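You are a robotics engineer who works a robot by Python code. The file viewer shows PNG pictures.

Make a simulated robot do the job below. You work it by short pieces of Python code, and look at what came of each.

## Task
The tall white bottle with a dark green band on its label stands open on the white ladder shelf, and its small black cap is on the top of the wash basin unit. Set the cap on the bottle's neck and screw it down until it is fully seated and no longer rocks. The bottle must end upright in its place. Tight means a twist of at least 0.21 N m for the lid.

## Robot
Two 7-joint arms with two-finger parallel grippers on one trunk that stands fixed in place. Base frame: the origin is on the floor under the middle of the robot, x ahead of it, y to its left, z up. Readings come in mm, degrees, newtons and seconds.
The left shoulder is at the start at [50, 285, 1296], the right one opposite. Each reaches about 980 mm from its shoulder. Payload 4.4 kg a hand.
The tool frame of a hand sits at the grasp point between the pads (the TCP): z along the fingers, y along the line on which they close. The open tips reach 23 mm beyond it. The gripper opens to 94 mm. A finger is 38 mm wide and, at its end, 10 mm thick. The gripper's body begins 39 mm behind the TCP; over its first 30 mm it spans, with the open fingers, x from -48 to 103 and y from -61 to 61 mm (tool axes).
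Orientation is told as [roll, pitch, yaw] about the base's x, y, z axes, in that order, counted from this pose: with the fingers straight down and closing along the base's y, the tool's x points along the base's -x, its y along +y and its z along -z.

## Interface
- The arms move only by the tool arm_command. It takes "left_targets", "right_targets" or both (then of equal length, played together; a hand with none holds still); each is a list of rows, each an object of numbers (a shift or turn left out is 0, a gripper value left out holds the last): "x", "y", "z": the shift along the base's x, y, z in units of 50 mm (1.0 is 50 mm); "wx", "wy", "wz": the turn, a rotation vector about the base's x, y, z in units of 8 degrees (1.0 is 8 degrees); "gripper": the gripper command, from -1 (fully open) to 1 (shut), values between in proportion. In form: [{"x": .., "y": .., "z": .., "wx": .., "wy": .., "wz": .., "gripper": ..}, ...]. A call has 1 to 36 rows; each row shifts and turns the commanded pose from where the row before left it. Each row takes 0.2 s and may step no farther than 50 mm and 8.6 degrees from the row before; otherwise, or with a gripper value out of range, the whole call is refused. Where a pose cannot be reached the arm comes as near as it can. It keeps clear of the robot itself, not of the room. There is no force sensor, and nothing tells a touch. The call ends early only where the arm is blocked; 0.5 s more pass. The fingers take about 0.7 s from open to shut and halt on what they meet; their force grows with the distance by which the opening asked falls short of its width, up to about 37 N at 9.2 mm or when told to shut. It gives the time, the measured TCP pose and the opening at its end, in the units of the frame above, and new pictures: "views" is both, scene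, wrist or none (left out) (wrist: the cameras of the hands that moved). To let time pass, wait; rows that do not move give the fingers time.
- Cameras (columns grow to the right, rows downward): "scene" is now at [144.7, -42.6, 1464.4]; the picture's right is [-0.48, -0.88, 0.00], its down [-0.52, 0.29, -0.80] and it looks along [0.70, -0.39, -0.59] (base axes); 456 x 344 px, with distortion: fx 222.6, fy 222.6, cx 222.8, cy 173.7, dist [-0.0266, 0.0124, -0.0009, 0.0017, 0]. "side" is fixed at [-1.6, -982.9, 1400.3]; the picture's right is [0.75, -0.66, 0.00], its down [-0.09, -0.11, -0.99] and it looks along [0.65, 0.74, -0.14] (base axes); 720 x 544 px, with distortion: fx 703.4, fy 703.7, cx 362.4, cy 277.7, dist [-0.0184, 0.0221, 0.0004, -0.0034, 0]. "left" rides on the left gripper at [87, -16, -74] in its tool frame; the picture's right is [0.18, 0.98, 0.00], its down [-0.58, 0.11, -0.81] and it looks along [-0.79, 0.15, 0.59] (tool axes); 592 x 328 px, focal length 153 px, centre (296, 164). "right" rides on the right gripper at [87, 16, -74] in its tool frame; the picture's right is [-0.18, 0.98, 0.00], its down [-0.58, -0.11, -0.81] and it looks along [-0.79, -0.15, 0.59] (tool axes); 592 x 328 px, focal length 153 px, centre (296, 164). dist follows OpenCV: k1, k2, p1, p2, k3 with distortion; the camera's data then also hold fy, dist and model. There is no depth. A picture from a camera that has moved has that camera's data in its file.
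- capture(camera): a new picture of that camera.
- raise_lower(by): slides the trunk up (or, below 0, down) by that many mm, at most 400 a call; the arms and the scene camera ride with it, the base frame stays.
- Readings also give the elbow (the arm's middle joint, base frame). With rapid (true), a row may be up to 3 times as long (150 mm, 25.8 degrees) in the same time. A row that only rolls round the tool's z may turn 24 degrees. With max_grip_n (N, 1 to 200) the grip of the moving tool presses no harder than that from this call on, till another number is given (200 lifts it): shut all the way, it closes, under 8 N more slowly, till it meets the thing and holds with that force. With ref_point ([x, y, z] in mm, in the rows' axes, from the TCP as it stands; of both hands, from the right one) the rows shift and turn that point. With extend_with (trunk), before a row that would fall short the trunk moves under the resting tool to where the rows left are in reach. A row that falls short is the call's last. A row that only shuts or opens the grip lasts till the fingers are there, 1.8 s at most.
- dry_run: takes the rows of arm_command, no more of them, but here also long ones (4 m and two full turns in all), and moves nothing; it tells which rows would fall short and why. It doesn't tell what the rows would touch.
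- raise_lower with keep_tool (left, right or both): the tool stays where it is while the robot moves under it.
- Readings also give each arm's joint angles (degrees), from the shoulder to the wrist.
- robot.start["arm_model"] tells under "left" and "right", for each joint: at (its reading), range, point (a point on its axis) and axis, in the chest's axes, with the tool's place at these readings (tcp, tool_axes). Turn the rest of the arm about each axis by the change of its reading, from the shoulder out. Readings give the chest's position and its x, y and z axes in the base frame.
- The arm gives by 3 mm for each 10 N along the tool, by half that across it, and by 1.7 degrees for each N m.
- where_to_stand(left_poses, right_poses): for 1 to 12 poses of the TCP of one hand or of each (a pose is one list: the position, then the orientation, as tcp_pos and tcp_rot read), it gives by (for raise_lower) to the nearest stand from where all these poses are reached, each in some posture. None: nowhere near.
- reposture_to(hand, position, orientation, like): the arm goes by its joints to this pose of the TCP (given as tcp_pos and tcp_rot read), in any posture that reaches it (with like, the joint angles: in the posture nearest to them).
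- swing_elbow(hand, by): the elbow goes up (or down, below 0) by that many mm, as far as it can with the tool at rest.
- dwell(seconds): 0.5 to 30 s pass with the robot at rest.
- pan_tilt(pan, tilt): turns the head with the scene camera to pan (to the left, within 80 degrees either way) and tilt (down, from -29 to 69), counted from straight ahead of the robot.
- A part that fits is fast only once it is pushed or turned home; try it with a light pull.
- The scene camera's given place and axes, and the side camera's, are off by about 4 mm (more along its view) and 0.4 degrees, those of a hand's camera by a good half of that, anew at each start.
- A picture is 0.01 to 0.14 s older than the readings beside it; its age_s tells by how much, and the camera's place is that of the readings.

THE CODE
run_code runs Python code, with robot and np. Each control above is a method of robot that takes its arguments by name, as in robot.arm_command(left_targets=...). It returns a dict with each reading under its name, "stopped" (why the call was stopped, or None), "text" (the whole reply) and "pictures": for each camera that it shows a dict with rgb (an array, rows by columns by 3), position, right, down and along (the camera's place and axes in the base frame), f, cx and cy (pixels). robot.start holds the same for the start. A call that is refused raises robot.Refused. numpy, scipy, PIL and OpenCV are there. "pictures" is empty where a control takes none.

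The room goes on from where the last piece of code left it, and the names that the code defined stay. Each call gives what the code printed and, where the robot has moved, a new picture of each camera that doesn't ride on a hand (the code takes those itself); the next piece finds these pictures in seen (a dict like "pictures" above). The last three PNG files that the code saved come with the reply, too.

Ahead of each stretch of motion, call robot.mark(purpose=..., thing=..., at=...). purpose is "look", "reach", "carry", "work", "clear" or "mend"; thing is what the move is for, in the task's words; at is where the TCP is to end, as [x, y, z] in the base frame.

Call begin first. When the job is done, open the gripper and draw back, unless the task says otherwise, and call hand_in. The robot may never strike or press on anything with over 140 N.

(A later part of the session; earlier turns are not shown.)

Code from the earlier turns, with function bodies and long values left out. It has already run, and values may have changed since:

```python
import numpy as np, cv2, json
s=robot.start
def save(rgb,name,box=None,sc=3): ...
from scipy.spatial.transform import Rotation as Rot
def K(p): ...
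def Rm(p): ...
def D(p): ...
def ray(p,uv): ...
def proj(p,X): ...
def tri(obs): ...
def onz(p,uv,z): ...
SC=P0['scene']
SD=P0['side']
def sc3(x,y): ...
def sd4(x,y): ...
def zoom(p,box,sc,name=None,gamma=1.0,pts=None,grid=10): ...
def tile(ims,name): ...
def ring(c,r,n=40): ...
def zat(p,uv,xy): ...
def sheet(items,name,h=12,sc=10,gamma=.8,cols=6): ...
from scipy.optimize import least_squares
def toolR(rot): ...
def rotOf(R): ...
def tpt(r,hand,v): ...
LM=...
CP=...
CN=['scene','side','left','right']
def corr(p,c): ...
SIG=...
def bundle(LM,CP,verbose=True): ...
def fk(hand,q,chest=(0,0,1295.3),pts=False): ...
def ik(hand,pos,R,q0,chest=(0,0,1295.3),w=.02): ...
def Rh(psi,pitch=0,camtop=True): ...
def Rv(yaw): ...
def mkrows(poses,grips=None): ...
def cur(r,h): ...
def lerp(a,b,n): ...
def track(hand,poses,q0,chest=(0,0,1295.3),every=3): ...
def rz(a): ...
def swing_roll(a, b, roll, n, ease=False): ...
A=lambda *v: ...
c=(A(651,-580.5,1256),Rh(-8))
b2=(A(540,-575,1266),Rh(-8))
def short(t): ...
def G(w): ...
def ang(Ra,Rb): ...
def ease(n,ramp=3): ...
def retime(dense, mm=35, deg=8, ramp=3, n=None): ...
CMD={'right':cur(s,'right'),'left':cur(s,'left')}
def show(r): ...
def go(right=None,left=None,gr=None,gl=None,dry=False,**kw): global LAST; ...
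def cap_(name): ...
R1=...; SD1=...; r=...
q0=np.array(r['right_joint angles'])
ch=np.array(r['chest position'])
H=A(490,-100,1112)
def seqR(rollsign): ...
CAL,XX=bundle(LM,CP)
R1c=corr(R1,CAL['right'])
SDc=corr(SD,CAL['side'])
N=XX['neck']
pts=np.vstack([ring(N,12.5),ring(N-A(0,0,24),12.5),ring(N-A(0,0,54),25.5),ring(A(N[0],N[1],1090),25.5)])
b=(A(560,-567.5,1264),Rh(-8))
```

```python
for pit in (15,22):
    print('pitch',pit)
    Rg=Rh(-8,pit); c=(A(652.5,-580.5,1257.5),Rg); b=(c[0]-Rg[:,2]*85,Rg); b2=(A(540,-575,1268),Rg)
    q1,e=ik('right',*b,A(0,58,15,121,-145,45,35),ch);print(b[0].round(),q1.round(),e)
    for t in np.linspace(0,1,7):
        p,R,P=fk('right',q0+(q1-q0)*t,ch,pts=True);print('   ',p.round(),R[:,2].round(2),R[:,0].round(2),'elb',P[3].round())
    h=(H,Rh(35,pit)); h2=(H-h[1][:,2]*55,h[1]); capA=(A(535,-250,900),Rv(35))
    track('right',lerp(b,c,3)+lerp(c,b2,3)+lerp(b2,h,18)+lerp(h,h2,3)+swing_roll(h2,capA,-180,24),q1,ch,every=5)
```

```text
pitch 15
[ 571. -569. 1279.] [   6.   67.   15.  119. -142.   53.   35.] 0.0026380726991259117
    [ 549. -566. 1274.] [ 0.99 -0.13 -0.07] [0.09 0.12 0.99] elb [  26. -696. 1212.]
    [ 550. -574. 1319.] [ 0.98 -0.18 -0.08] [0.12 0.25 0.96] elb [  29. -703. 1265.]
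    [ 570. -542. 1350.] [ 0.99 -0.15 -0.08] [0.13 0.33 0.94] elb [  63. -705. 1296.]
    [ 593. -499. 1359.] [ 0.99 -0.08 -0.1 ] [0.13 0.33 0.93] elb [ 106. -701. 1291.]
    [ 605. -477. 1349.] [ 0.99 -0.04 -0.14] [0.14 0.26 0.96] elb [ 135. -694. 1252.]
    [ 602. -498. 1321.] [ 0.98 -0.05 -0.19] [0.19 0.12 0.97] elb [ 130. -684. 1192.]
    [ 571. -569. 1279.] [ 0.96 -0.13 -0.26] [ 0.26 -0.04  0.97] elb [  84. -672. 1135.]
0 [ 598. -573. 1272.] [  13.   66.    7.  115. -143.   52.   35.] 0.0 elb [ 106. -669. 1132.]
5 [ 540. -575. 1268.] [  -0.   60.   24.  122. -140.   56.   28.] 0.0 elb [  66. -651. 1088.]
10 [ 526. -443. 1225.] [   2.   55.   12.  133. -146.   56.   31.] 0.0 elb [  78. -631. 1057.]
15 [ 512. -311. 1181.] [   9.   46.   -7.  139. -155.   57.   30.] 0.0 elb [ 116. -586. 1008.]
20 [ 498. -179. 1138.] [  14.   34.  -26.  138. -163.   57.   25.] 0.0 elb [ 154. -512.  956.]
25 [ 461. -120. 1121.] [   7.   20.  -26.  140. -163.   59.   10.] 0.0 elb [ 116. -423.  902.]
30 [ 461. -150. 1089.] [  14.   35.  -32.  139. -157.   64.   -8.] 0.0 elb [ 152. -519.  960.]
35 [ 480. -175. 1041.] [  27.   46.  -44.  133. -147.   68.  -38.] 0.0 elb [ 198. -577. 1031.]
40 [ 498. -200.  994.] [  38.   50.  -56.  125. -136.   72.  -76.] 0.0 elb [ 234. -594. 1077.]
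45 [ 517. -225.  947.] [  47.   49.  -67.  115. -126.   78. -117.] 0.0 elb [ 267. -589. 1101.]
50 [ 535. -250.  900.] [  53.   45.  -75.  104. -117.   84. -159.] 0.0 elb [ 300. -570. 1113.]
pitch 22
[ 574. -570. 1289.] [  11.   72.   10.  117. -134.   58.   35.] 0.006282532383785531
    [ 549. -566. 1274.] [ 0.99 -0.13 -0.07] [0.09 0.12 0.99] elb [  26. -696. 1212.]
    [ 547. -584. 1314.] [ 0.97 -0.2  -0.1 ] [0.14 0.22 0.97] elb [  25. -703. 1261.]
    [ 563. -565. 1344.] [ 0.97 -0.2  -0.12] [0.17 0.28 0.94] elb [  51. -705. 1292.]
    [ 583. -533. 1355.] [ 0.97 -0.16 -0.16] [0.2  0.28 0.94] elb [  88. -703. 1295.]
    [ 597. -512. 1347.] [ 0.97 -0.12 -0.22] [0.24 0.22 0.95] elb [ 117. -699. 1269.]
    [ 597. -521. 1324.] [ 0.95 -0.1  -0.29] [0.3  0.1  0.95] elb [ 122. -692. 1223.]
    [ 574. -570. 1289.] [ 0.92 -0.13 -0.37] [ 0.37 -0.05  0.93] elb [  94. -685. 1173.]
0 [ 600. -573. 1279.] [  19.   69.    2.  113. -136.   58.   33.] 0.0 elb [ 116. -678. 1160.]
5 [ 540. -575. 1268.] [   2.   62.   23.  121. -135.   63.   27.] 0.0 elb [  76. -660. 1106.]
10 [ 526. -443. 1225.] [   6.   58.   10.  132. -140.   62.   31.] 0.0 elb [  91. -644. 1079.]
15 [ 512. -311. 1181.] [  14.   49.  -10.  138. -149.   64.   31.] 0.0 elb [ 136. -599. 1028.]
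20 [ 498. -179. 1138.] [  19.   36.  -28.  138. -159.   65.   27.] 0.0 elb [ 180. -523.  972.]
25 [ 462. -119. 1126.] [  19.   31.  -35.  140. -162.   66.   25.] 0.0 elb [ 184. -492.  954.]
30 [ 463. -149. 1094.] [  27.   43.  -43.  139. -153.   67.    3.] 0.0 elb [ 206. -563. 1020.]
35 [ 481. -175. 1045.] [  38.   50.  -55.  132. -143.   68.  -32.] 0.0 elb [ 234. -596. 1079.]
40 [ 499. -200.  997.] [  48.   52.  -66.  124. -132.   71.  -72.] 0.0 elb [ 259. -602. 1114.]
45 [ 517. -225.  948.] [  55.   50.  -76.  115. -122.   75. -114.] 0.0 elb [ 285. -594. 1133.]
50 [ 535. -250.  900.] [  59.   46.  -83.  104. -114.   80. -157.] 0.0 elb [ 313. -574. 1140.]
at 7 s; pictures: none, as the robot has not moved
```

```python
Rg=Rh(-8,20); c=(A(653,-580.6,1260),Rg); b=(c[0]-Rg[:,2]*75,Rg)
q1,e=ik('right',*b,A(8,66,12,118,-137,56,33),ch);print(b[0],q1.round(),e,rotOf(Rg))
robot.mark(purpose='mend',thing='arm posture for the tall white bottle',at=b[0].round().tolist())
r=robot.reposture_to(hand='right',position=b[0].tolist(),orientation=rotOf(Rg).tolist(),like=q1.tolist())
CMD['right']=b;LAST=r;show(r);print(r['text'])
R2=cap_('right');SD2=cap_('side');r2=r
R2c=corr(R2,CAL['right'])
fing=[tpt(r,'right',(x,y,23)) for x in(-19,19) for y in(-32,-22,22,32)]
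tile([zoom(R2,(235,50,365,185),7,gamma=.9,pts=proj(R2c,np.vstack([pts,fing]))),zoom(SD2,(490,255,620,440),5,gamma=.8,pts=proj(SDc,np.vstack([pts,fing])))],'a.png')
```

```text
[ 583.20893024 -570.7915048  1285.65151075] [  13.   68.    9.  116. -137.   58.   33.] 0.001979956567331546 [  0.  70. 172.]
t 13.8 stopped None
left [ 511.9   -2.9 1412.8] [0.0, 0.0, -0.1] w 94.1 err [0.1 0.  0.4] [0. 0. 0.] q [127.0, 15.0, -97.4, 89.5, -54.5, 93.2, -106.9] elb [379.6, 373.4, 1542.0]
right [ 584.4 -571.4 1286.8] [0.0, 69.9, 172.1] w 44.0 err [ 1.2 -0.6  1.1] [0.01 0.1  0.1 ] q [13.9, 93.7, -9.6, 116.1, -139.1, 39.5, 59.6] elb [63.9, -704.4, 1326.7]
chest [-0.7, 0.1, 1295.6]
time: 13.8
left_tcp_pos: [511.9, -2.9, 1412.8]
left_tcp_rot: [0.0, 0.0, -0.1]
left_grip_width: 94.1
left_joint angles: [127.0, 15.0, -97.4, 89.5, -54.5, 93.2, -106.9]
left_elbow: [379.6, 373.4, 1542.0]
right_tcp_pos: [584.4, -571.4, 1286.8]
right_tcp_rot: [0.0, 69.9, 172.1]
right_grip_width: 44.0
right_joint angles: [13.9, 93.7, -9.6, 116.1, -139.1, 39.5, 59.6]
right_elbow: [63.9, -704.4, 1326.7]
trunk travel left (down, up): [-375.0, 188.0]
chest position: [-0.7, 0.1, 1295.6]
chest axes: [[1.0, 0.0, -0.0001], [0.0, 1.0, -0.0001], [0.0001, 0.0001, 1.0]]
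head pan, tilt: [-28.8, 36.5]
at 14 s; pictures: scene, side, a.png
```

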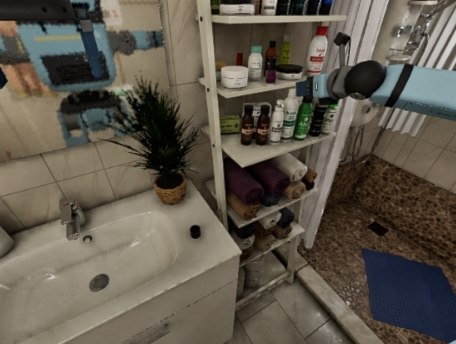

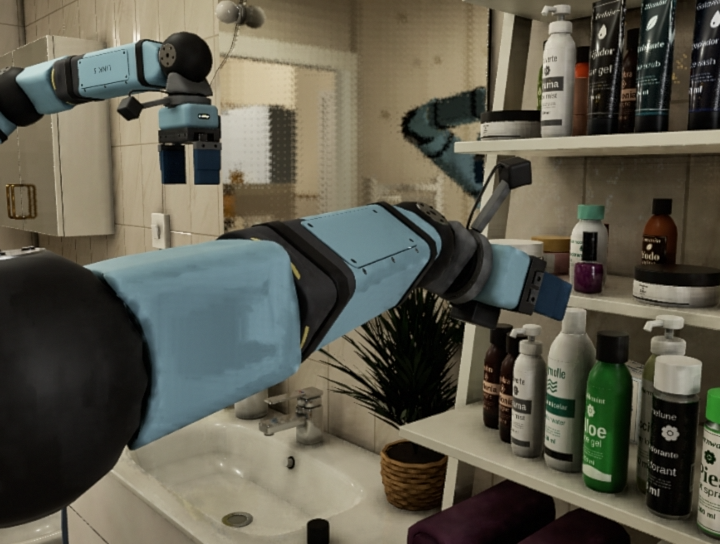

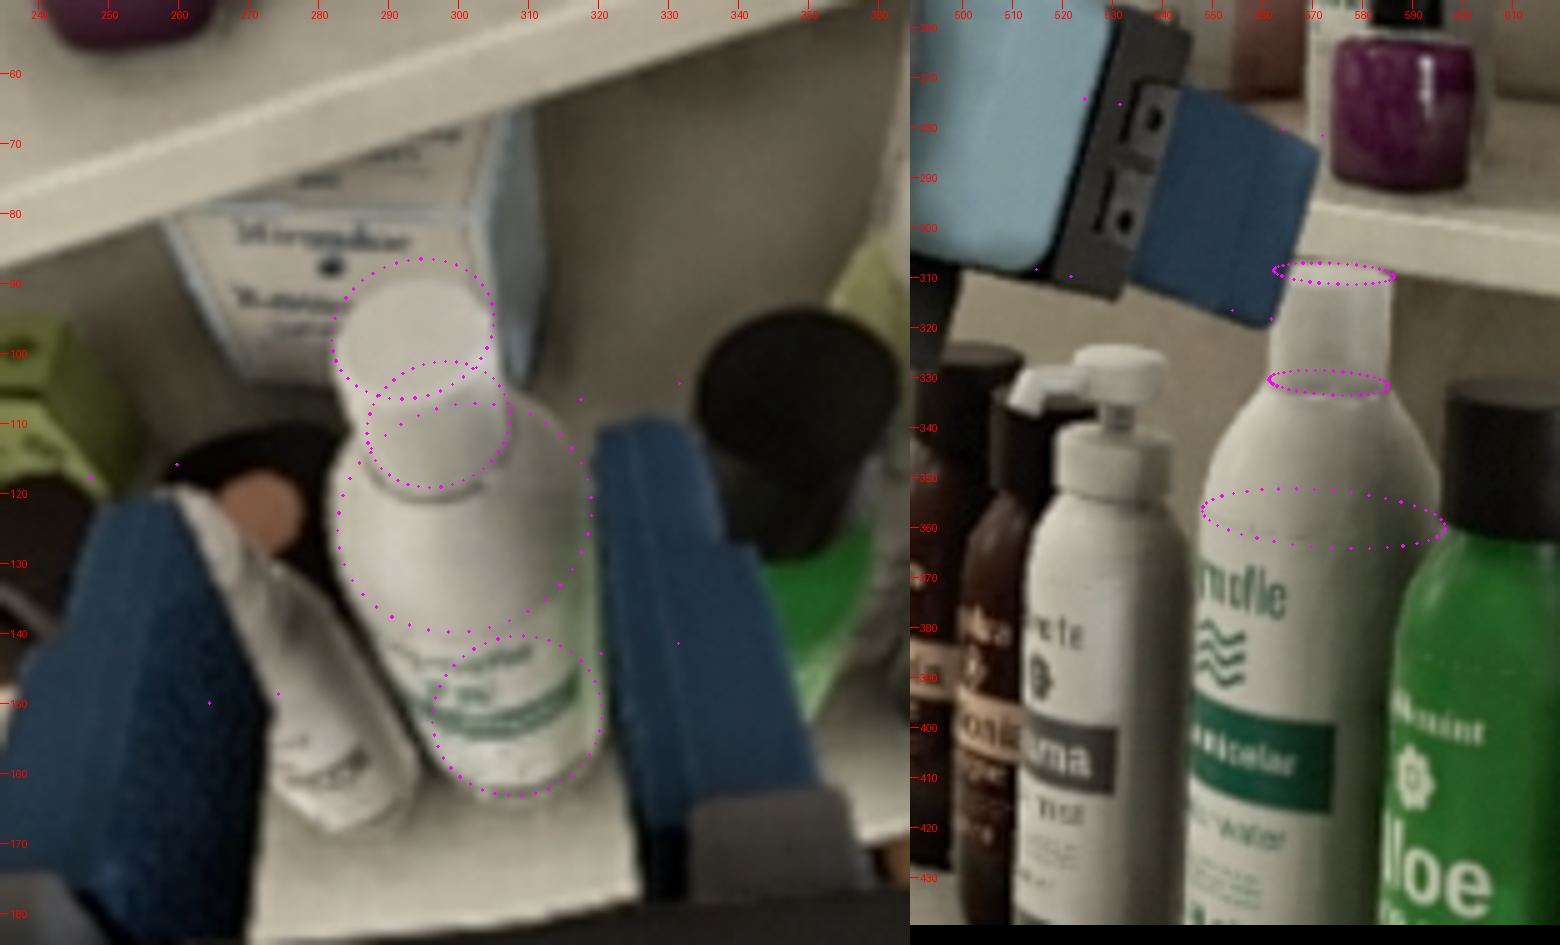

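```python
r1={'right_tcp_pos':[549.5,-565.9,1274.1],'right_tcp_rot':[61.0,81.3,-126.3],'right_grip_width':44.0}
def darkc(p,uv,h=3):
    g=np.asarray(p['rgb']).astype(float).mean(2);u,v=int(round(uv[0])),int(round(uv[1]))
    w=g[v-h:v+h+1,u-h:u+h+1];w=np.clip(np.median(w)*.8-w,0,None);yy,xx=np.mgrid[v-h:v+h+1,u-h:u+h+1]
    return (float((w*xx).sum()/w.sum()),float((w*yy).sum()/w.sum()))
# finger screws: (picture, readings, hand, sign x, sign y, uv)
SCR=[(SD,s,'right',1,-1,(309.3,90.5)),(SD,s,'right',-1,-1,(329.7,92.5)),(SD,s,'left',1,-1,(202.6,145)),(SD,s,'left',-1,-1,(214.8,145.4)),
(SD1,r1,'right',1,1,(506.5,298)),(SD1,r1,'right',-1,1,(506.5,320)),(SD2,r2,'right',1,1,(538,278.3)),(SD2,r2,'right',-1,1,(532.3,298.3))]
LM['neck'].append((R2,(293.6,98.7)));LM['gcap'].append((R2,(348.3,105.3)))
def bundle2(LM,SCR,verbose=True):
    ks=list(LM); x0=np.r_[np.zeros(24),10.5,14,-33,np.concatenate([tri(LM[k])[0] for k in ks])]
    def f(x,out=False):
        C={n:x[6*i:6*i+6] for i,n in enumerate(CN)}
        r=[C[n]/np.array(SIG[n]) for n in CN]+[[(x[25]-14)/1]]
        for j,k in enumerate(ks):
            for p,uv in LM[k]: r.append((proj(corr(p,C[p['name']]),x[27+3*j:30+3*j])[0]-uv)/(.8 if p['name']=='side' else .5))
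        e=[proj(corr(p,C[p['name']]),tpt(rr,h,(sx*x[24],sy*(rr[h+'_grip_width']/2+x[25]),x[26])))[0]-uv for p,rr,h,sx,sy,uv in SCR]
        if out: return np.round(e,1).tolist()
        return np.concatenate(r+[v/.6 for v in e])
    o=least_squares(f,x0,loss='soft_l1',f_scale=2);x=o.x
    C={n:x[6*i:6*i+6] for i,n in enumerate(CN)};X={k:x[27+3*j:30+3*j] for j,k in enumerate(ks)}
    if verbose:
        for n in C: print(n,C[n].round(2))
        for k in ks: print(k,X[k].round(1),[tuple((proj(corr(p,C[p['name']]),X[k])[0]-uv).round(1).tolist()) for p,uv in LM[k]])
        print(x[24:27].round(1),f(x,True))
    return C,X
CAL,XX=bundle2(LM,SCR)
ch=np.array(r['chest position']);q0=np.array(r['right_joint angles'])
b2=(A(545,-578,1270),Rg);h=(H,Rh(35,20))
track('right',lerp(b,c,6)+lerp(c,b2,8)+lerp(b2,h,24),q0,ch,every=3)
```

```text
scene [ 2.32  1.28  7.09  0.14 -0.8  -0.02]
side [-1.94  0.63 -1.81  0.04 -0.05  0.13]
left [-0.73  0.49 -1.8  -0.02  0.08  0.04]
right [ 2.07 -0.15 -2.97  0.11 -0.18 -0.1 ]
drain [652.3 118.9 756.1] [(0.1, -0.1), (0.1, -0.2), (0.4, 0.1), (-0.3, -0.3), (-0.0, 0.0)]
shc [ 598.5 -369.6 1075.1] [(-0.7, -0.3), (-0.9, 0.7), (-0.4, 0.5), (-0.4, -0.3)]
ushc [ 698.4 -371.9 1254.5] [(-0.0, 0.1), (0.6, -0.1), (0.0, -0.3), (-0.1, -0.0)]
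s1 [ 751.4 -352.7 1078.5] [(0.0, -0.0), (0.0, -0.0)]
s2 [ 778.9 -351.4 1260.4] [(-0.0, 0.0), (-0.0, 0.0)]
s3 [ 809.1 -352.  1439.1] [(0.0, -0.0), (0.0, -0.0)]
tsh [ 692.8 -371.1 1433.2] [(0.0, -0.0), (-0.0, 0.0)]
bR [ 469.3 -300.9  861.9] [(0.2, 0.2), (0.1, 0.3)]
bL [468.7 535.5 861.3] [(-0.1, -0.0), (-0.0, 0.0)]
cap [ 597.8 -203.3  890. ] [(0.3, -0.1), (0.2, 0.5), (-0.0, -0.2), (1.2, 0.6)]
neck [ 652.7 -580.6 1261.7] [(0.2, -0.1), (-0.0, -0.5), (0.1, -0.6), (0.1, 0.6), (-0.2, -0.5)]
gcap [ 636.1 -635.5 1247.2] [(-0.0, 0.2), (-0.2, 0.3), (0.2, 0.7), (0.0, -0.1), (0.1, 0.1)]
pump [ 648.4 -530.6 1236.6] [(0.0, -0.1), (-0.1, -0.1), (0.0, 0.2)]
[  9.9  14.2 -33.4] [[-0.0, 0.1], [-0.0, 0.2], [0.0, -0.1], [0.1, -0.1], [-0.4, 0.4], [-0.1, 0.2], [0.4, -0.7], [0.3, -0.4]]
0 [ 595. -572. 1281.] [  20.   86.  -11.  114. -138.   44.   51.] 0.0 elb [  80. -703. 1269.]
3 [ 630. -577. 1269.] [  29.   76.  -16.  109. -139.   48.   42.] 0.0 elb [ 119. -690. 1209.]
6 [ 640. -580. 1261.] [  30.   74.  -17.  107. -139.   48.   41.] 0.0 elb [ 128. -687. 1200.]
9 [ 599. -579. 1265.] [  20.   86.  -14.  113. -140.   42.   53.] 0.0 elb [  78. -704. 1272.]
12 [ 558. -578. 1269.] [  24.  101.  -27.  119. -146.   33.   71.] 0.0 elb [  36. -699. 1369.]
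15 [ 540. -538. 1257.] [  27.  102.  -30.  125. -150.   34.   75.] 0.0 elb [  32. -698. 1370.]
18 [ 534. -478. 1237.] [  26.   96.  -29.  130. -153.   38.   73.] 0.0 elb [  51. -704. 1333.]
21 [ 527. -419. 1217.] [  26.   87.  -29.  134. -154.   43.   67.] 0.0 elb [  78. -704. 1276.]
24 [ 520. -359. 1198.] [  28.   78.  -31.  137. -156.   48.   61.] 0.0 elb [ 112. -693. 1215.]
27 [ 513. -299. 1178.] [  30.   68.  -36.  138. -158.   52.   56.] 0.0 elb [ 148. -670. 1160.]
30 [ 506. -239. 1158.] [  32.   59.  -41.  139. -162.   55.   52.] 0.0 elb [ 182. -639. 1112.]
33 [ 499. -180. 1138.] [  29.   48.  -42.  138. -164.   57.   44.] 0.0 elb [ 205. -589. 1050.]
36 [ 492. -120. 1119.] [  20.   31.  -36.  136. -164.   61.   26.] 0.0 elb [ 189. -489.  956.]
37 [ 490. -100. 1112.] [  17.   24.  -34.  134. -164.   62.   19.] 0.0 elb [ 176. -448.  930.]
at 14 s; pictures: none, as the robot has not moved
```

```python
c=(A(649.3,-580.1,1262),Rg)
CMD['right']=cur(r,'right')
robot.mark(purpose='reach',thing='tall white bottle',at=c[0].round().tolist())
r=go(right=retime([CMD['right'],c],mm=18,ramp=2))
R3=cap_('right');SD3=cap_('side');r3=r
def finger_lines(r,h):
    w=r[h+'_grip_width']/2
    return [tpt(r,h,(x,y,z)) for x in(19,-19) for y in(-w,w) for z in np.arange(-28,22,4.0)]
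N=XX['neck'];SDc=corr(SD,CAL['side'])
def bottle_pts(N): return np.vstack([ring(N,12.3),ring(N-A(0,0,24),12.3),ring(N-A(0,0,54),25.3)])
P=np.vstack([bottle_pts(N),finger_lines(r,'right')])
tile([zoom(R3,(235,80,365,190),7,gamma=.8,pts=proj(corr(R3,CAL['right']),P)),zoom(SD3,(520,255,650,400),5,gamma=.8,pts=proj(SDc,P))],'a.png')
```

```text
t 15.4 stopped None
left [ 511.7   -3.  1412.4] [0.0, 0.0, -0.1] w 94.1 err [-0.1 -0.1  0. ] [0. 0. 0.] q [126.9, 15.0, -97.5, 89.6, -54.6, 93.0, -106.8] elb [378.7, 374.4, 1539.2]
right [ 647.6 -579.  1260.6] [0.2, 70.1, 171.9] w 44.0 err [-1.7  1.1 -1.4] [-0.08 -0.09 -0.29] q [30.0, 69.9, -14.3, 106.4, -140.5, 50.2, 37.4] elb [141.9, -676.8, 1177.2]
chest [0.3, 0.2, 1297.0]
at 15 s; pictures: scene, side, a.png
```

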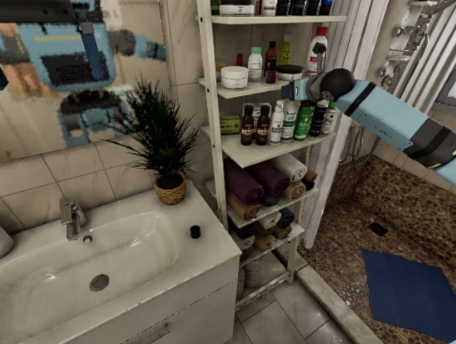

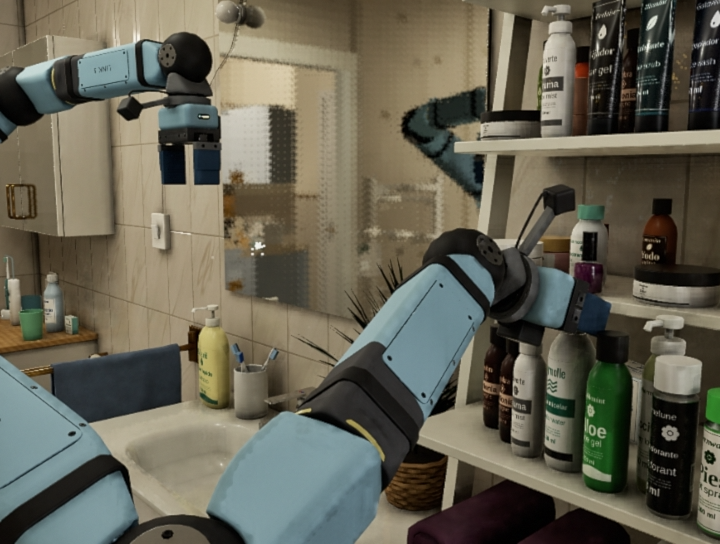

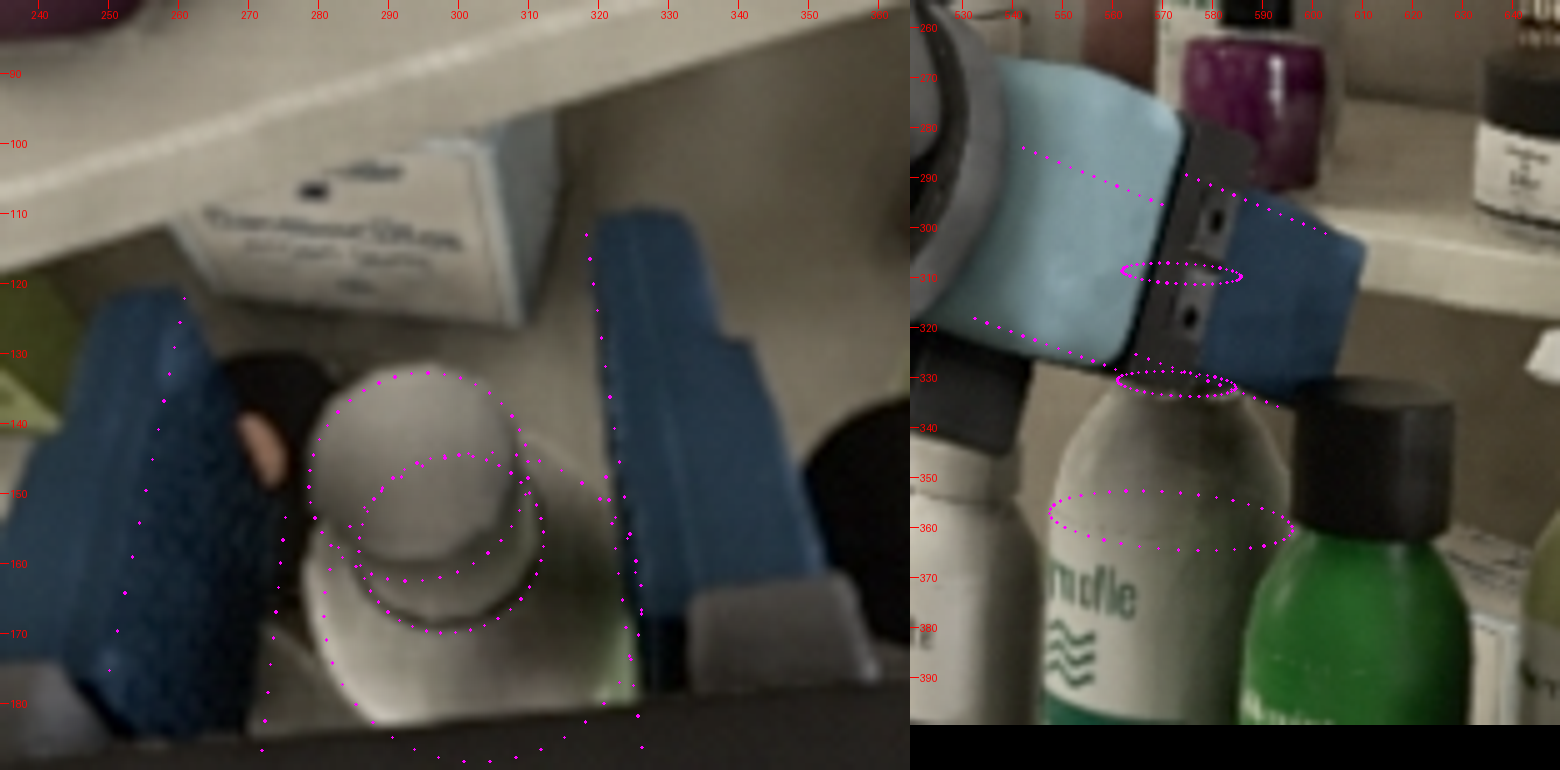

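```python
CMD['right']=(c[0]-A(1.2,-.6,1.1),Rot.from_rotvec(np.radians([-.01,-.1,-.1])).as_matrix()@c[1])
r=go(right=[CMD['right']],gr=[1.0],max_grip_n=30)
R4=cap_('right');SD4=cap_('side');r4=r;GRASP=CMD['right']
tile([zoom(R4,(235,80,365,190),7,gamma=.8),zoom(SD4,(500,255,650,500),4,gamma=.8,pts=proj(SDc,bottle_pts(N)))],'a.png')
aL=CMD['left'];AX=A(494.5,-97,0)
for psi,pit in ((-75,0),(-85,0),(-95,0),(-75,10),(-85,10)):
    R=Rh(psi,pit,False);g=(AX+A(0,0,1012),R);pre=(g[0]-Rh(psi)[:,2]*75,R)
    print('L',psi,pit)
    track('left',lerp(aL,pre,24)+lerp(pre,g,3),r['left_joint angles'],every=6)
```

```text
t 16.5 stopped None
left [ 511.8   -3.  1412.3] [0.0, 0.0, -0.1] w 94.1 err [ 0.  -0.1 -0.1] [0. 0. 0.] q [126.9, 15.0, -97.5, 89.6, -54.6, 93.0, -106.8] elb [380.4, 376.8, 1542.0]
right [ 647.7 -579.2 1260.5] [0.3, 70.1, 172.0] w 25.7 err [-0.4  0.3 -0.4] [-0.11  0.02 -0.18] q [30.0, 69.9, -14.3, 106.3, -140.5, 50.1, 37.4] elb [141.9, -676.8, 1177.2]
chest [0.3, 0.2, 1297.0]
L -75 0
0 [ 510.   -4. 1396.] [ 126.   16.  -97.   93.  -58.   89. -108.] 0.0 elb [ 382.  385. 1533.]
6 [ 501.   -9. 1296.] [ 119.   24. -100.  113.  -84.   61. -107.] 0.0 elb [ 393.  439. 1483.]
12 [ 492.  -15. 1196.] [ 104.   30. -104.  124. -128.   43.  -98.] 0.0 elb [ 413.  480. 1380.]
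18 [ 483.  -20. 1095.] [  66.   36.  -88.  123. -164.   27. -116.] 0.0 elb [ 369.  517. 1151.]
24 [ 482.  -49. 1012.] [  45.   31.  -79.  108. -164.   -2. -146.] 0.0 elb [ 314.  487. 1037.]
26 [ 494.  -97. 1012.] [  46.   25.  -79.  103. -164.   -0. -147.] 0.0 elb [ 333.  442. 1027.]
L -85 0
0 [ 511.   -4. 1396.] [ 126.   17.  -97.   93.  -58.   88. -108.] 0.0 elb [ 382.  385. 1532.]
6 [ 505.   -9. 1296.] [ 118.   25.  -99.  112.  -82.   60. -111.] 0.0 elb [ 396.  446. 1472.]
12 [ 499.  -13. 1196.] [ 102.   32. -102.  122. -121.   37. -109.] 0.0 elb [ 409.  492. 1366.]
18 [ 493.  -18. 1095.] [  74.   37.  -96.  119. -157.   14. -117.] 0.0 elb [ 384.  522. 1199.]
24 [ 490.  -47. 1012.] [  58.   32.  -91.  103. -164.  -14. -139.] 0.0 elb [ 360.  488. 1097.]
26 [ 494.  -97. 1012.] [  57.   25.  -91.  100. -164.  -12. -139.] 0.0 elb [ 377.  444. 1084.]
L -95 0
0 [ 511.   -4. 1396.] [ 126.   17.  -97.   93.  -58.   88. -108.] 0.0 elb [ 383.  386. 1531.]
6 [ 509.   -9. 1296.] [ 116.   26.  -98.  111.  -80.   60. -115.] 0.0 elb [ 399.  452. 1461.]
12 [ 506.  -13. 1196.] [ 100.   33. -101.  120. -110.   32. -122.] 0.0 elb [ 407.  499. 1355.]
18 [ 503.  -18. 1095.] [  84.   35. -107.  114. -131.   -1. -139.] 0.0 elb [ 402.  511. 1255.]
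24 [ 499.  -47. 1012.] [  75.   27. -112.   98. -144.  -31. -148.] 0.0 elb [ 418.  460. 1191.]
26 [ 494.  -97. 1012.] [  73.   22. -109.   95. -143.  -27. -149.] 0.0 elb [ 429.  421. 1175.]
L -75 10
0 [ 510.   -4. 1396.] [ 126.   16.  -97.   93.  -58.   89. -108.] 0.0 elb [ 382.  384. 1533.]
6 [ 501.   -9. 1296.] [ 119.   23. -100.  111.  -81.   64. -110.] 0.0 elb [ 396.  434. 1483.]
12 [ 492.  -15. 1196.] [ 106.   29. -105.  123. -118.   44. -105.] 0.0 elb [ 413.  471. 1397.]
18 [ 483.  -20. 1095.] [  82.   34. -102.  123. -160.   28. -107.] 0.0 elb [ 403.  506. 1240.]
24 [ 482.  -49. 1012.] [  55.   32.  -88.  111. -164.    6. -139.] 0.0 elb [ 350.  493. 1086.]
26 [ 494.  -97. 1012.] [  56.   25.  -88.  105. -164.    8. -139.] 0.0 elb [ 371.  447. 1077.]
L -85 10
0 [ 511.   -4. 1396.] [ 126.   16.  -97.   93.  -58.   89. -108.] 0.0 elb [ 383.  384. 1532.]
6 [ 505.   -9. 1296.] [ 117.   24.  -99.  111.  -79.   63. -114.] 0.0 elb [ 398.  440. 1473.]
12 [ 499.  -13. 1196.] [ 104.   31. -103.  121. -111.   40. -116.] 0.0 elb [ 411.  482. 1382.]
18 [ 493.  -18. 1095.] [  83.   35. -103.  119. -143.   17. -126.] 0.0 elb [ 401.  511. 1248.]
24 [ 490.  -47. 1012.] [  68.   31. -101.  106. -157.   -7. -139.] 0.0 elb [ 392.  486. 1155.]
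26 [ 494.  -97. 1012.] [  67.   25.  -99.  102. -157.   -5. -139.] 0.0 elb [ 408.  443. 1141.]
at 17 s; pictures: scene, side, a.png
```

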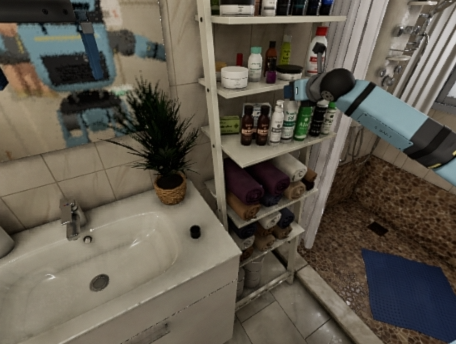

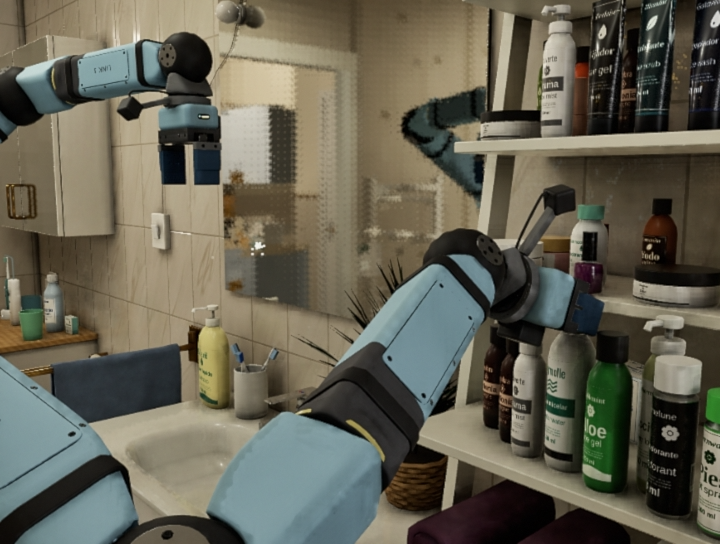

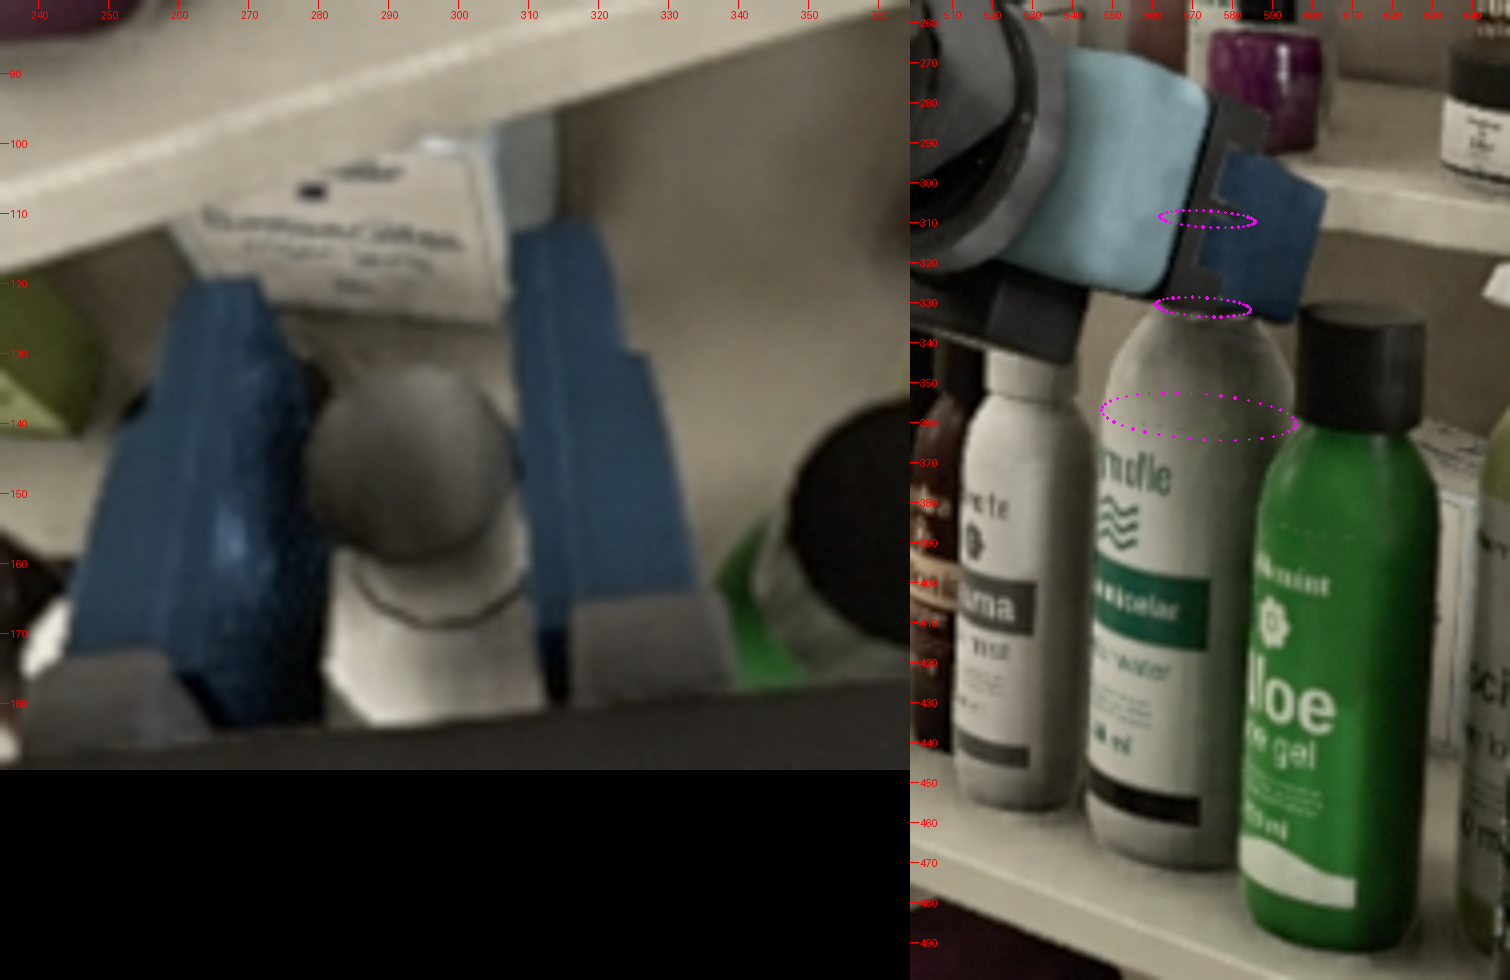

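```python
def curve(P,n=40,r=.35):
    # polyline with rounded corners (Chaikin)
    P=[np.array(p,float) for p in P]
    for _ in range(4):
        Q=[P[0]]
        for i in range(len(P)-1):
            if i>0: Q.append(.75*P[i]+.25*P[i+1])
            if i<len(P)-2: Q.append(.25*P[i]+.75*P[i+1])
        Q.append(P[-1]);P=Q
    return P
p0,Rg0=CMD['right']
dense=[(p,Rg0) for p in curve([p0,p0+A(0,0,10),p0+A(-14,0,11),p0+A(-100,1,11)])]
ps=retime(dense,mm=14,ramp=3);print(len(ps),go(right=ps,dry=True))
robot.mark(purpose='carry',thing='tall white bottle',at=[490,-100,1112])
r=go(right=ps)
R5=cap_('right');SD5=cap_('side');SC5=cap_('scene');r5=r
tile([zoom(R5,(235,80,365,190),6,gamma=.8),zoom(SD5,(430,255,650,500),4,gamma=.8)],'a.png')
```

```text
11 every row is in reach
t 19.2 stopped None
left [ 512.1   -3.1 1412.2] [0.0, 0.0, -0.1] w 94.1 err [ 0.3 -0.2 -0.2] [0. 0. 0.] q [126.9, 15.0, -97.5, 89.5, -54.5, 93.1, -106.8] elb [380.4, 376.8, 1542.0]
right [ 547.5 -578.4 1271.2] [0.2, 69.9, 171.9] w 23.7 err [-0.6  0.1 -0.7] [-0.04  0.21 -0.19] q [-7.9, 71.9, 24.9, 120.6, -136.4, 53.3, 37.6] elb [51.4, -685.7, 1172.8]
chest [0.8, -0.5, 1295.8]
at 19 s; pictures: scene, side, a.png
```

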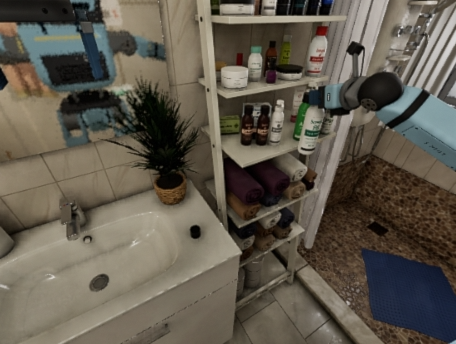

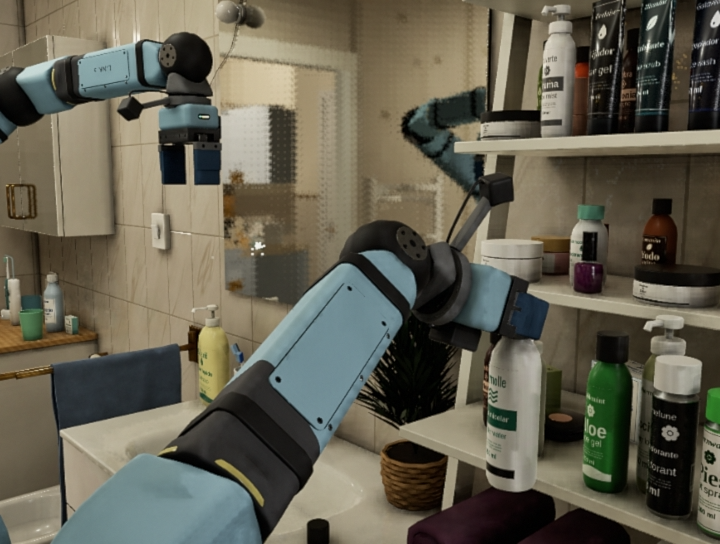

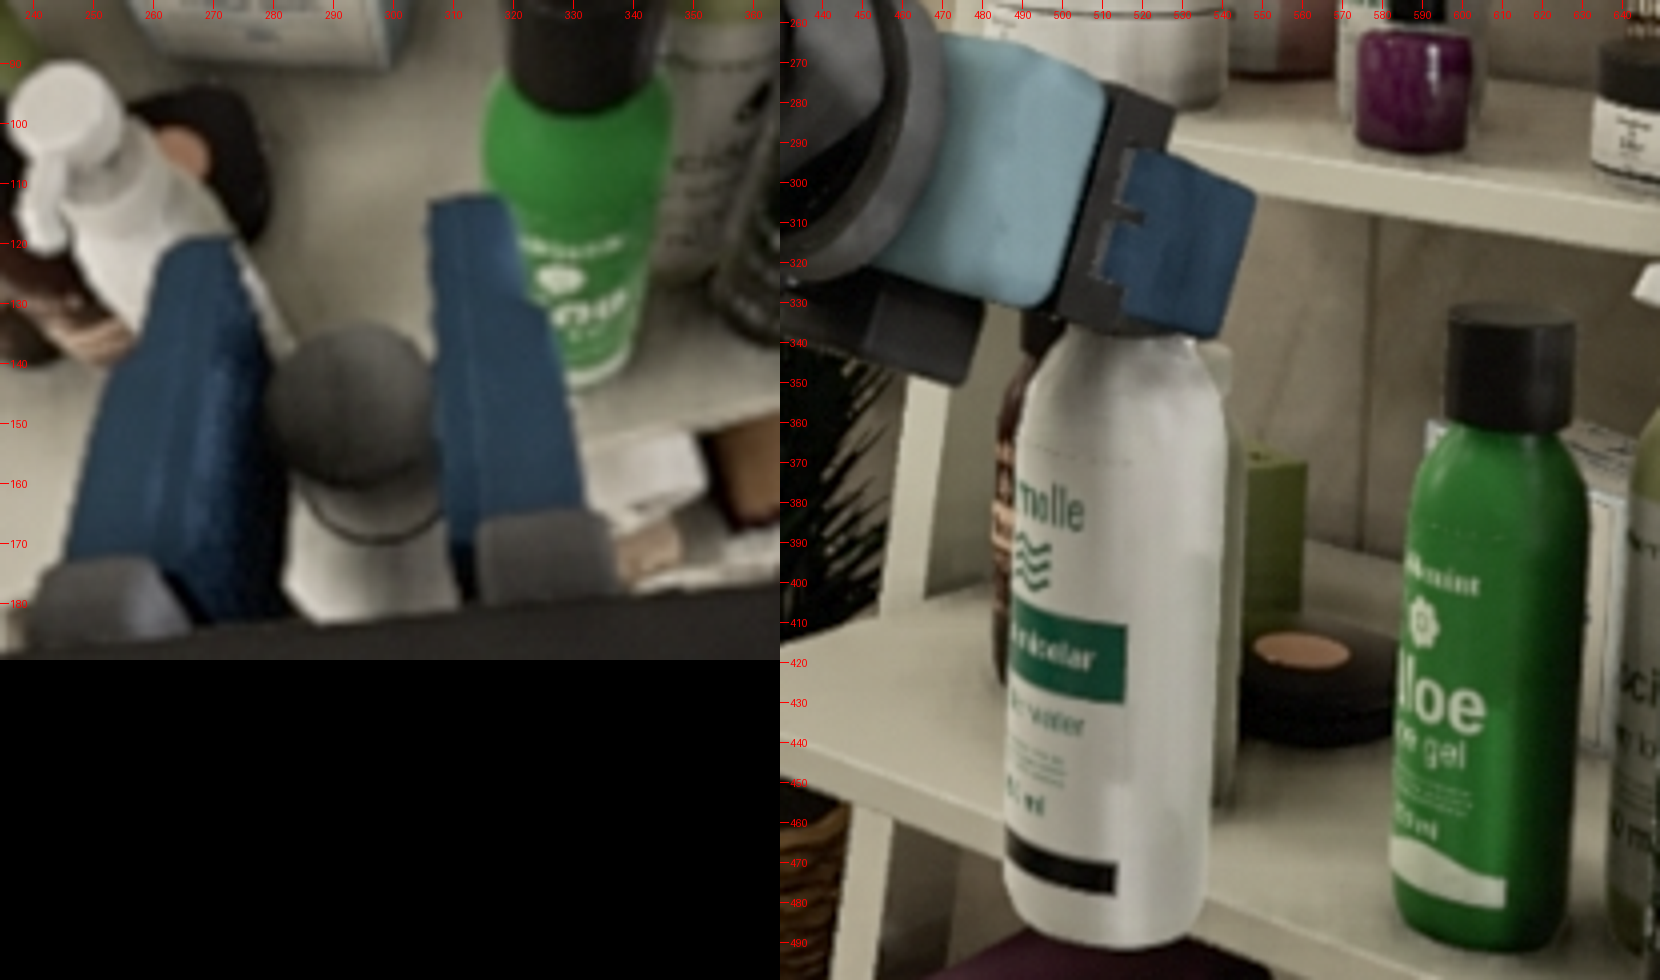

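```python
def along(P,Ra,Rb):
    S=np.r_[0,np.cumsum(np.linalg.norm(np.diff(P,axis=0),axis=1))];S/=S[-1]
    w=Rot.from_matrix(Rb@Ra.T).as_rotvec()
    return [(p,Rot.from_rotvec(w*t).as_matrix()@Ra) for p,t in zip(P,S)]
p0,R0_=CMD['right'];RH=rz(40)@R0_;H=A(490,-100,1112)
dR=along(curve([p0,A(500,-450,1235),H]),R0_,RH)
RL=Rh(-95,0,False);AXxy=H+rz(40)@A(5.5,-.8,0)
gL=A(AXxy[0],AXxy[1],1012);preL=gL-RL[:,2]*72
dL=along(curve([CMD['left'][0],preL+A(0,25,150),preL]),CMD['left'][1],RL)
n=24
pr=retime(dR,n=n,ramp=4);pl=retime(dL,n=n,ramp=3)
t=go(right=pr,left=pl,dry=True);print(t,gL,preL)
track('right',pr,r['right_joint angles'],every=5);track('left',pl,r['left_joint angles'],every=5)
if t.startswith('every'):
    robot.mark(purpose='carry',thing='tall white bottle',at=H.tolist())
    r=go(right=pr,left=pl)
    R6=cap_('right');L6=cap_('left');SD6=cap_('side');SC6=cap_('scene');r6=r
    save(L6['rgb'],'a.png',None,2.5);save(SC6['rgb'],'b.png',None,3)
```

```text
right hand would fall short: row 21, 22, 24 (row 21: joint 5 at its end (1 is at the shoulder); short by 16.0 mm and 1.0 degrees; another posture of the arm reaches the last pose; with extend_with the robot looks for a place from which the rows are in reach) [ 494.72747452  -97.0775037  1012.        ] [ 501.002688    -25.35148544 1012.        ]
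0 [ 547. -575. 1271.] [  -8.   72.   25.  121. -136.   53.   37.] 0.0 elb [  51. -687. 1171.]
5 [ 516. -485. 1245.] [  -9.   69.   21.  132. -140.   54.   41.] 0.0 elb [  47. -680. 1152.]
10 [ 500. -365. 1205.] [   7.   64.   -4.  140. -150.   57.   45.] 0.0 elb [  93. -662. 1114.]
15 [ 494. -245. 1163.] [  18.   48.  -24.  141. -160.   63.   39.] 0.0 elb [ 158. -592. 1029.]
20 [ 491. -128. 1122.] [   6.    4.  -17.  137. -164.   71.   -4.] 2.6 elb [ 112. -312.  880.]
23 [ 490. -100. 1112.] [   4.    0.  -18.  135. -164.   70.   -9.] 4.9 elb [ 102. -280.  878.]
0 [ 512.   -3. 1408.] [ 127.   15.  -97.   90.  -55.   92. -107.] 0.0 elb [ 381.  377. 1538.]
5 [ 508.   -2. 1326.] [ 119.   24.  -97.  107.  -72.   69. -113.] 0.0 elb [ 393.  438. 1485.]
10 [ 504.   -2. 1231.] [ 107.   32. -100.  119.  -99.   42. -120.] 0.0 elb [ 401.  494. 1396.]
15 [ 502.   -7. 1135.] [  89.   37. -103.  119. -124.   14. -133.] 0.0 elb [ 397.  522. 1284.]
20 [ 501.  -21. 1040.] [  80.   32. -112.  105. -139.  -22. -145.] 0.0 elb [ 409.  492. 1223.]
23 [ 501.  -25. 1012.] [  77.   29. -114.   99. -144.  -33. -148.] 0.0 elb [ 413.  474. 1201.]
at 19 s; pictures: scene, side
```

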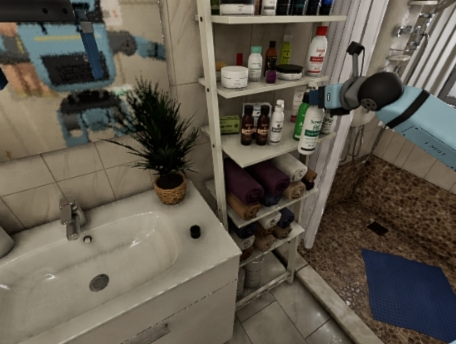

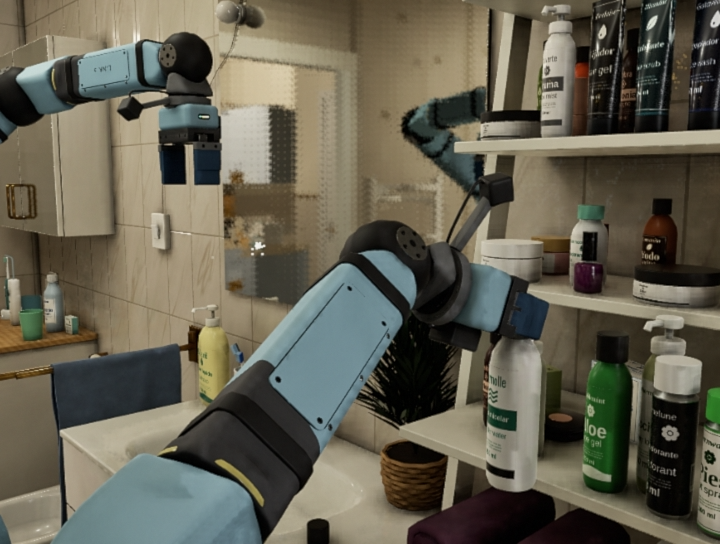

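```python
for H in (A(490,-100,1112),A(490,-100,1160)):
  for dpsi in (55,65,75):
    RH=rz(dpsi)@R0_
    dR=along(curve([p0,A(505,-450,1240),H]),R0_,RH);pr=retime(dR,n=24,ramp=4)
    q=np.array(r['right_joint angles']);Q=[]
    for p,R in pr: q,e=ik('right',p,R,q);Q.append(q)
    Q=np.array(Q);print(H,dpsi,'min j5',Q[:,4].min().round(),'max j4',Q[:,3].max().round(),q.round(),fk('right',q,pts=True)[2][3].round(),go(right=pr,dry=True)[:80])
```

```text
[ 490. -100. 1112.] 55 min j5 -149.0 max j4 139.0 [  26.   37.  -41.  133. -149.   50.   19.] [ 213. -527.  993.] every row is in reach
[ 490. -100. 1112.] 65 min j5 -136.0 max j4 138.0 [  29.   40.  -42.  130. -133.   44.    7.] [ 220. -547. 1014.] every row is in reach
[ 490. -100. 1112.] 75 min j5 -136.0 max j4 136.0 [  31.   42.  -43.  127. -114.   42.  -10.] [ 228. -557. 1028.] every row is in reach
[ 490. -100. 1160.] 55 min j5 -145.0 max j4 140.0 [  32.   37.  -40.  135. -145.   56.   22.] [ 245. -525. 1011.] every row is in reach
[ 490. -100. 1160.] 65 min j5 -136.0 max j4 138.0 [  34.   40.  -40.  132. -130.   50.   10.] [ 247. -544. 1029.] every row is in reach
[ 490. -100. 1160.] 75 min j5 -136.0 max j4 136.0 [  36.   41.  -40.  129. -113.   47.   -5.] [ 251. -553. 1041.] every row is in reach
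at 19 s; pictures: scene, side
```

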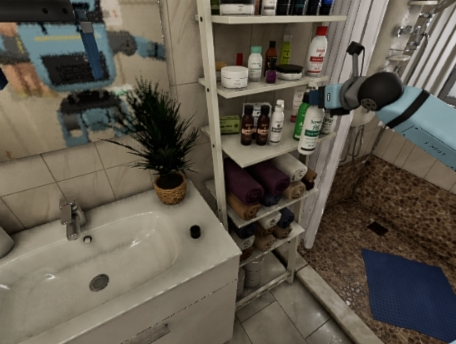

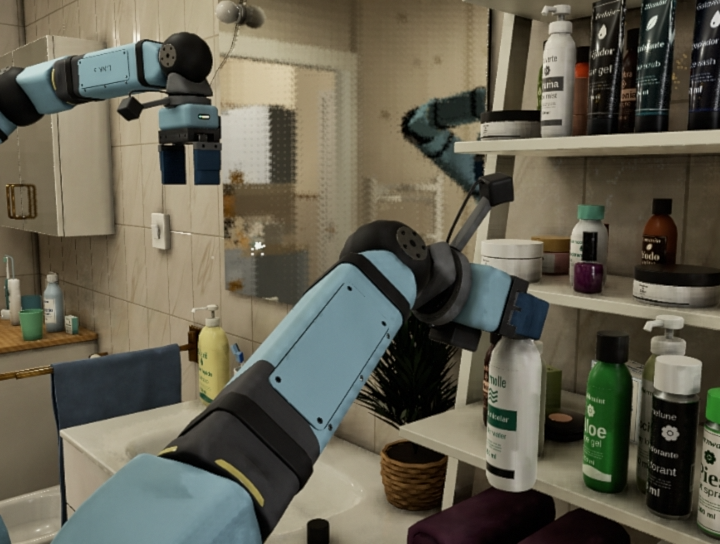

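```python
DPSI=60;H=A(490,-100,1112);RH=rz(DPSI)@R0_
dR=along(curve([p0,A(505,-450,1240),H]),R0_,RH)
RL=Rh(-92,0,False);AXxy=H+rz(DPSI)@A(5.5,-.8,0)
gL=A(AXxy[0],AXxy[1],1012);preL=gL-RL[:,2]*72
dL=along(curve([CMD['left'][0],preL+A(0,25,150),preL]),CMD['left'][1],RL)
n=24
pr=retime(dR,n=n,ramp=4);pl=retime(dL,n=n,ramp=3)
t=go(right=pr,left=pl,dry=True);print(t,gL,preL)
if t.startswith('every'):
    robot.mark(purpose='carry',thing='tall white bottle',at=H.tolist())
    r=go(right=pr,left=pl)
    if 'out of reach' in r['text']: print(r['text'])
    R6=cap_('right');L6=cap_('left');SD6=cap_('side');SC6=cap_('scene');r6=r
    save(L6['rgb'],'a.png',None,2.5);save(SC6['rgb'],'b.png',None,3);save(R6['rgb'],'c.png',None,2.5)
```

```text
every row is in reach [ 493.44282032  -95.63686028 1012.        ] [ 495.95558409  -23.68072073 1012.        ]
t 24.4 stopped None
left [ 497.2  -22.7 1011.3] [-70.0, -89.8, -22.2] w 94.1 err [ 1.2  1.  -0.7] [ 0.08  0.19 -0.2 ] q [70.8, 31.9, -106.6, 100.9, -150.5, -27.1, -145.1] elb [395.5, 489.0, 1170.6]
right [ 491.   -99.2 1111.2] [0.3, 69.9, -128.1] w 23.7 err [ 1.   0.8 -0.8] [-0.22  0.04 -0.28] q [28.1, 39.5, -43.0, 131.2, -142.3, 46.3, 15.4] elb [218.6, -542.3, 1009.8]
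chest [0.7, -0.4, 1295.6]
at 24 s; pictures: scene, side, a.png, b.png, c.png
```

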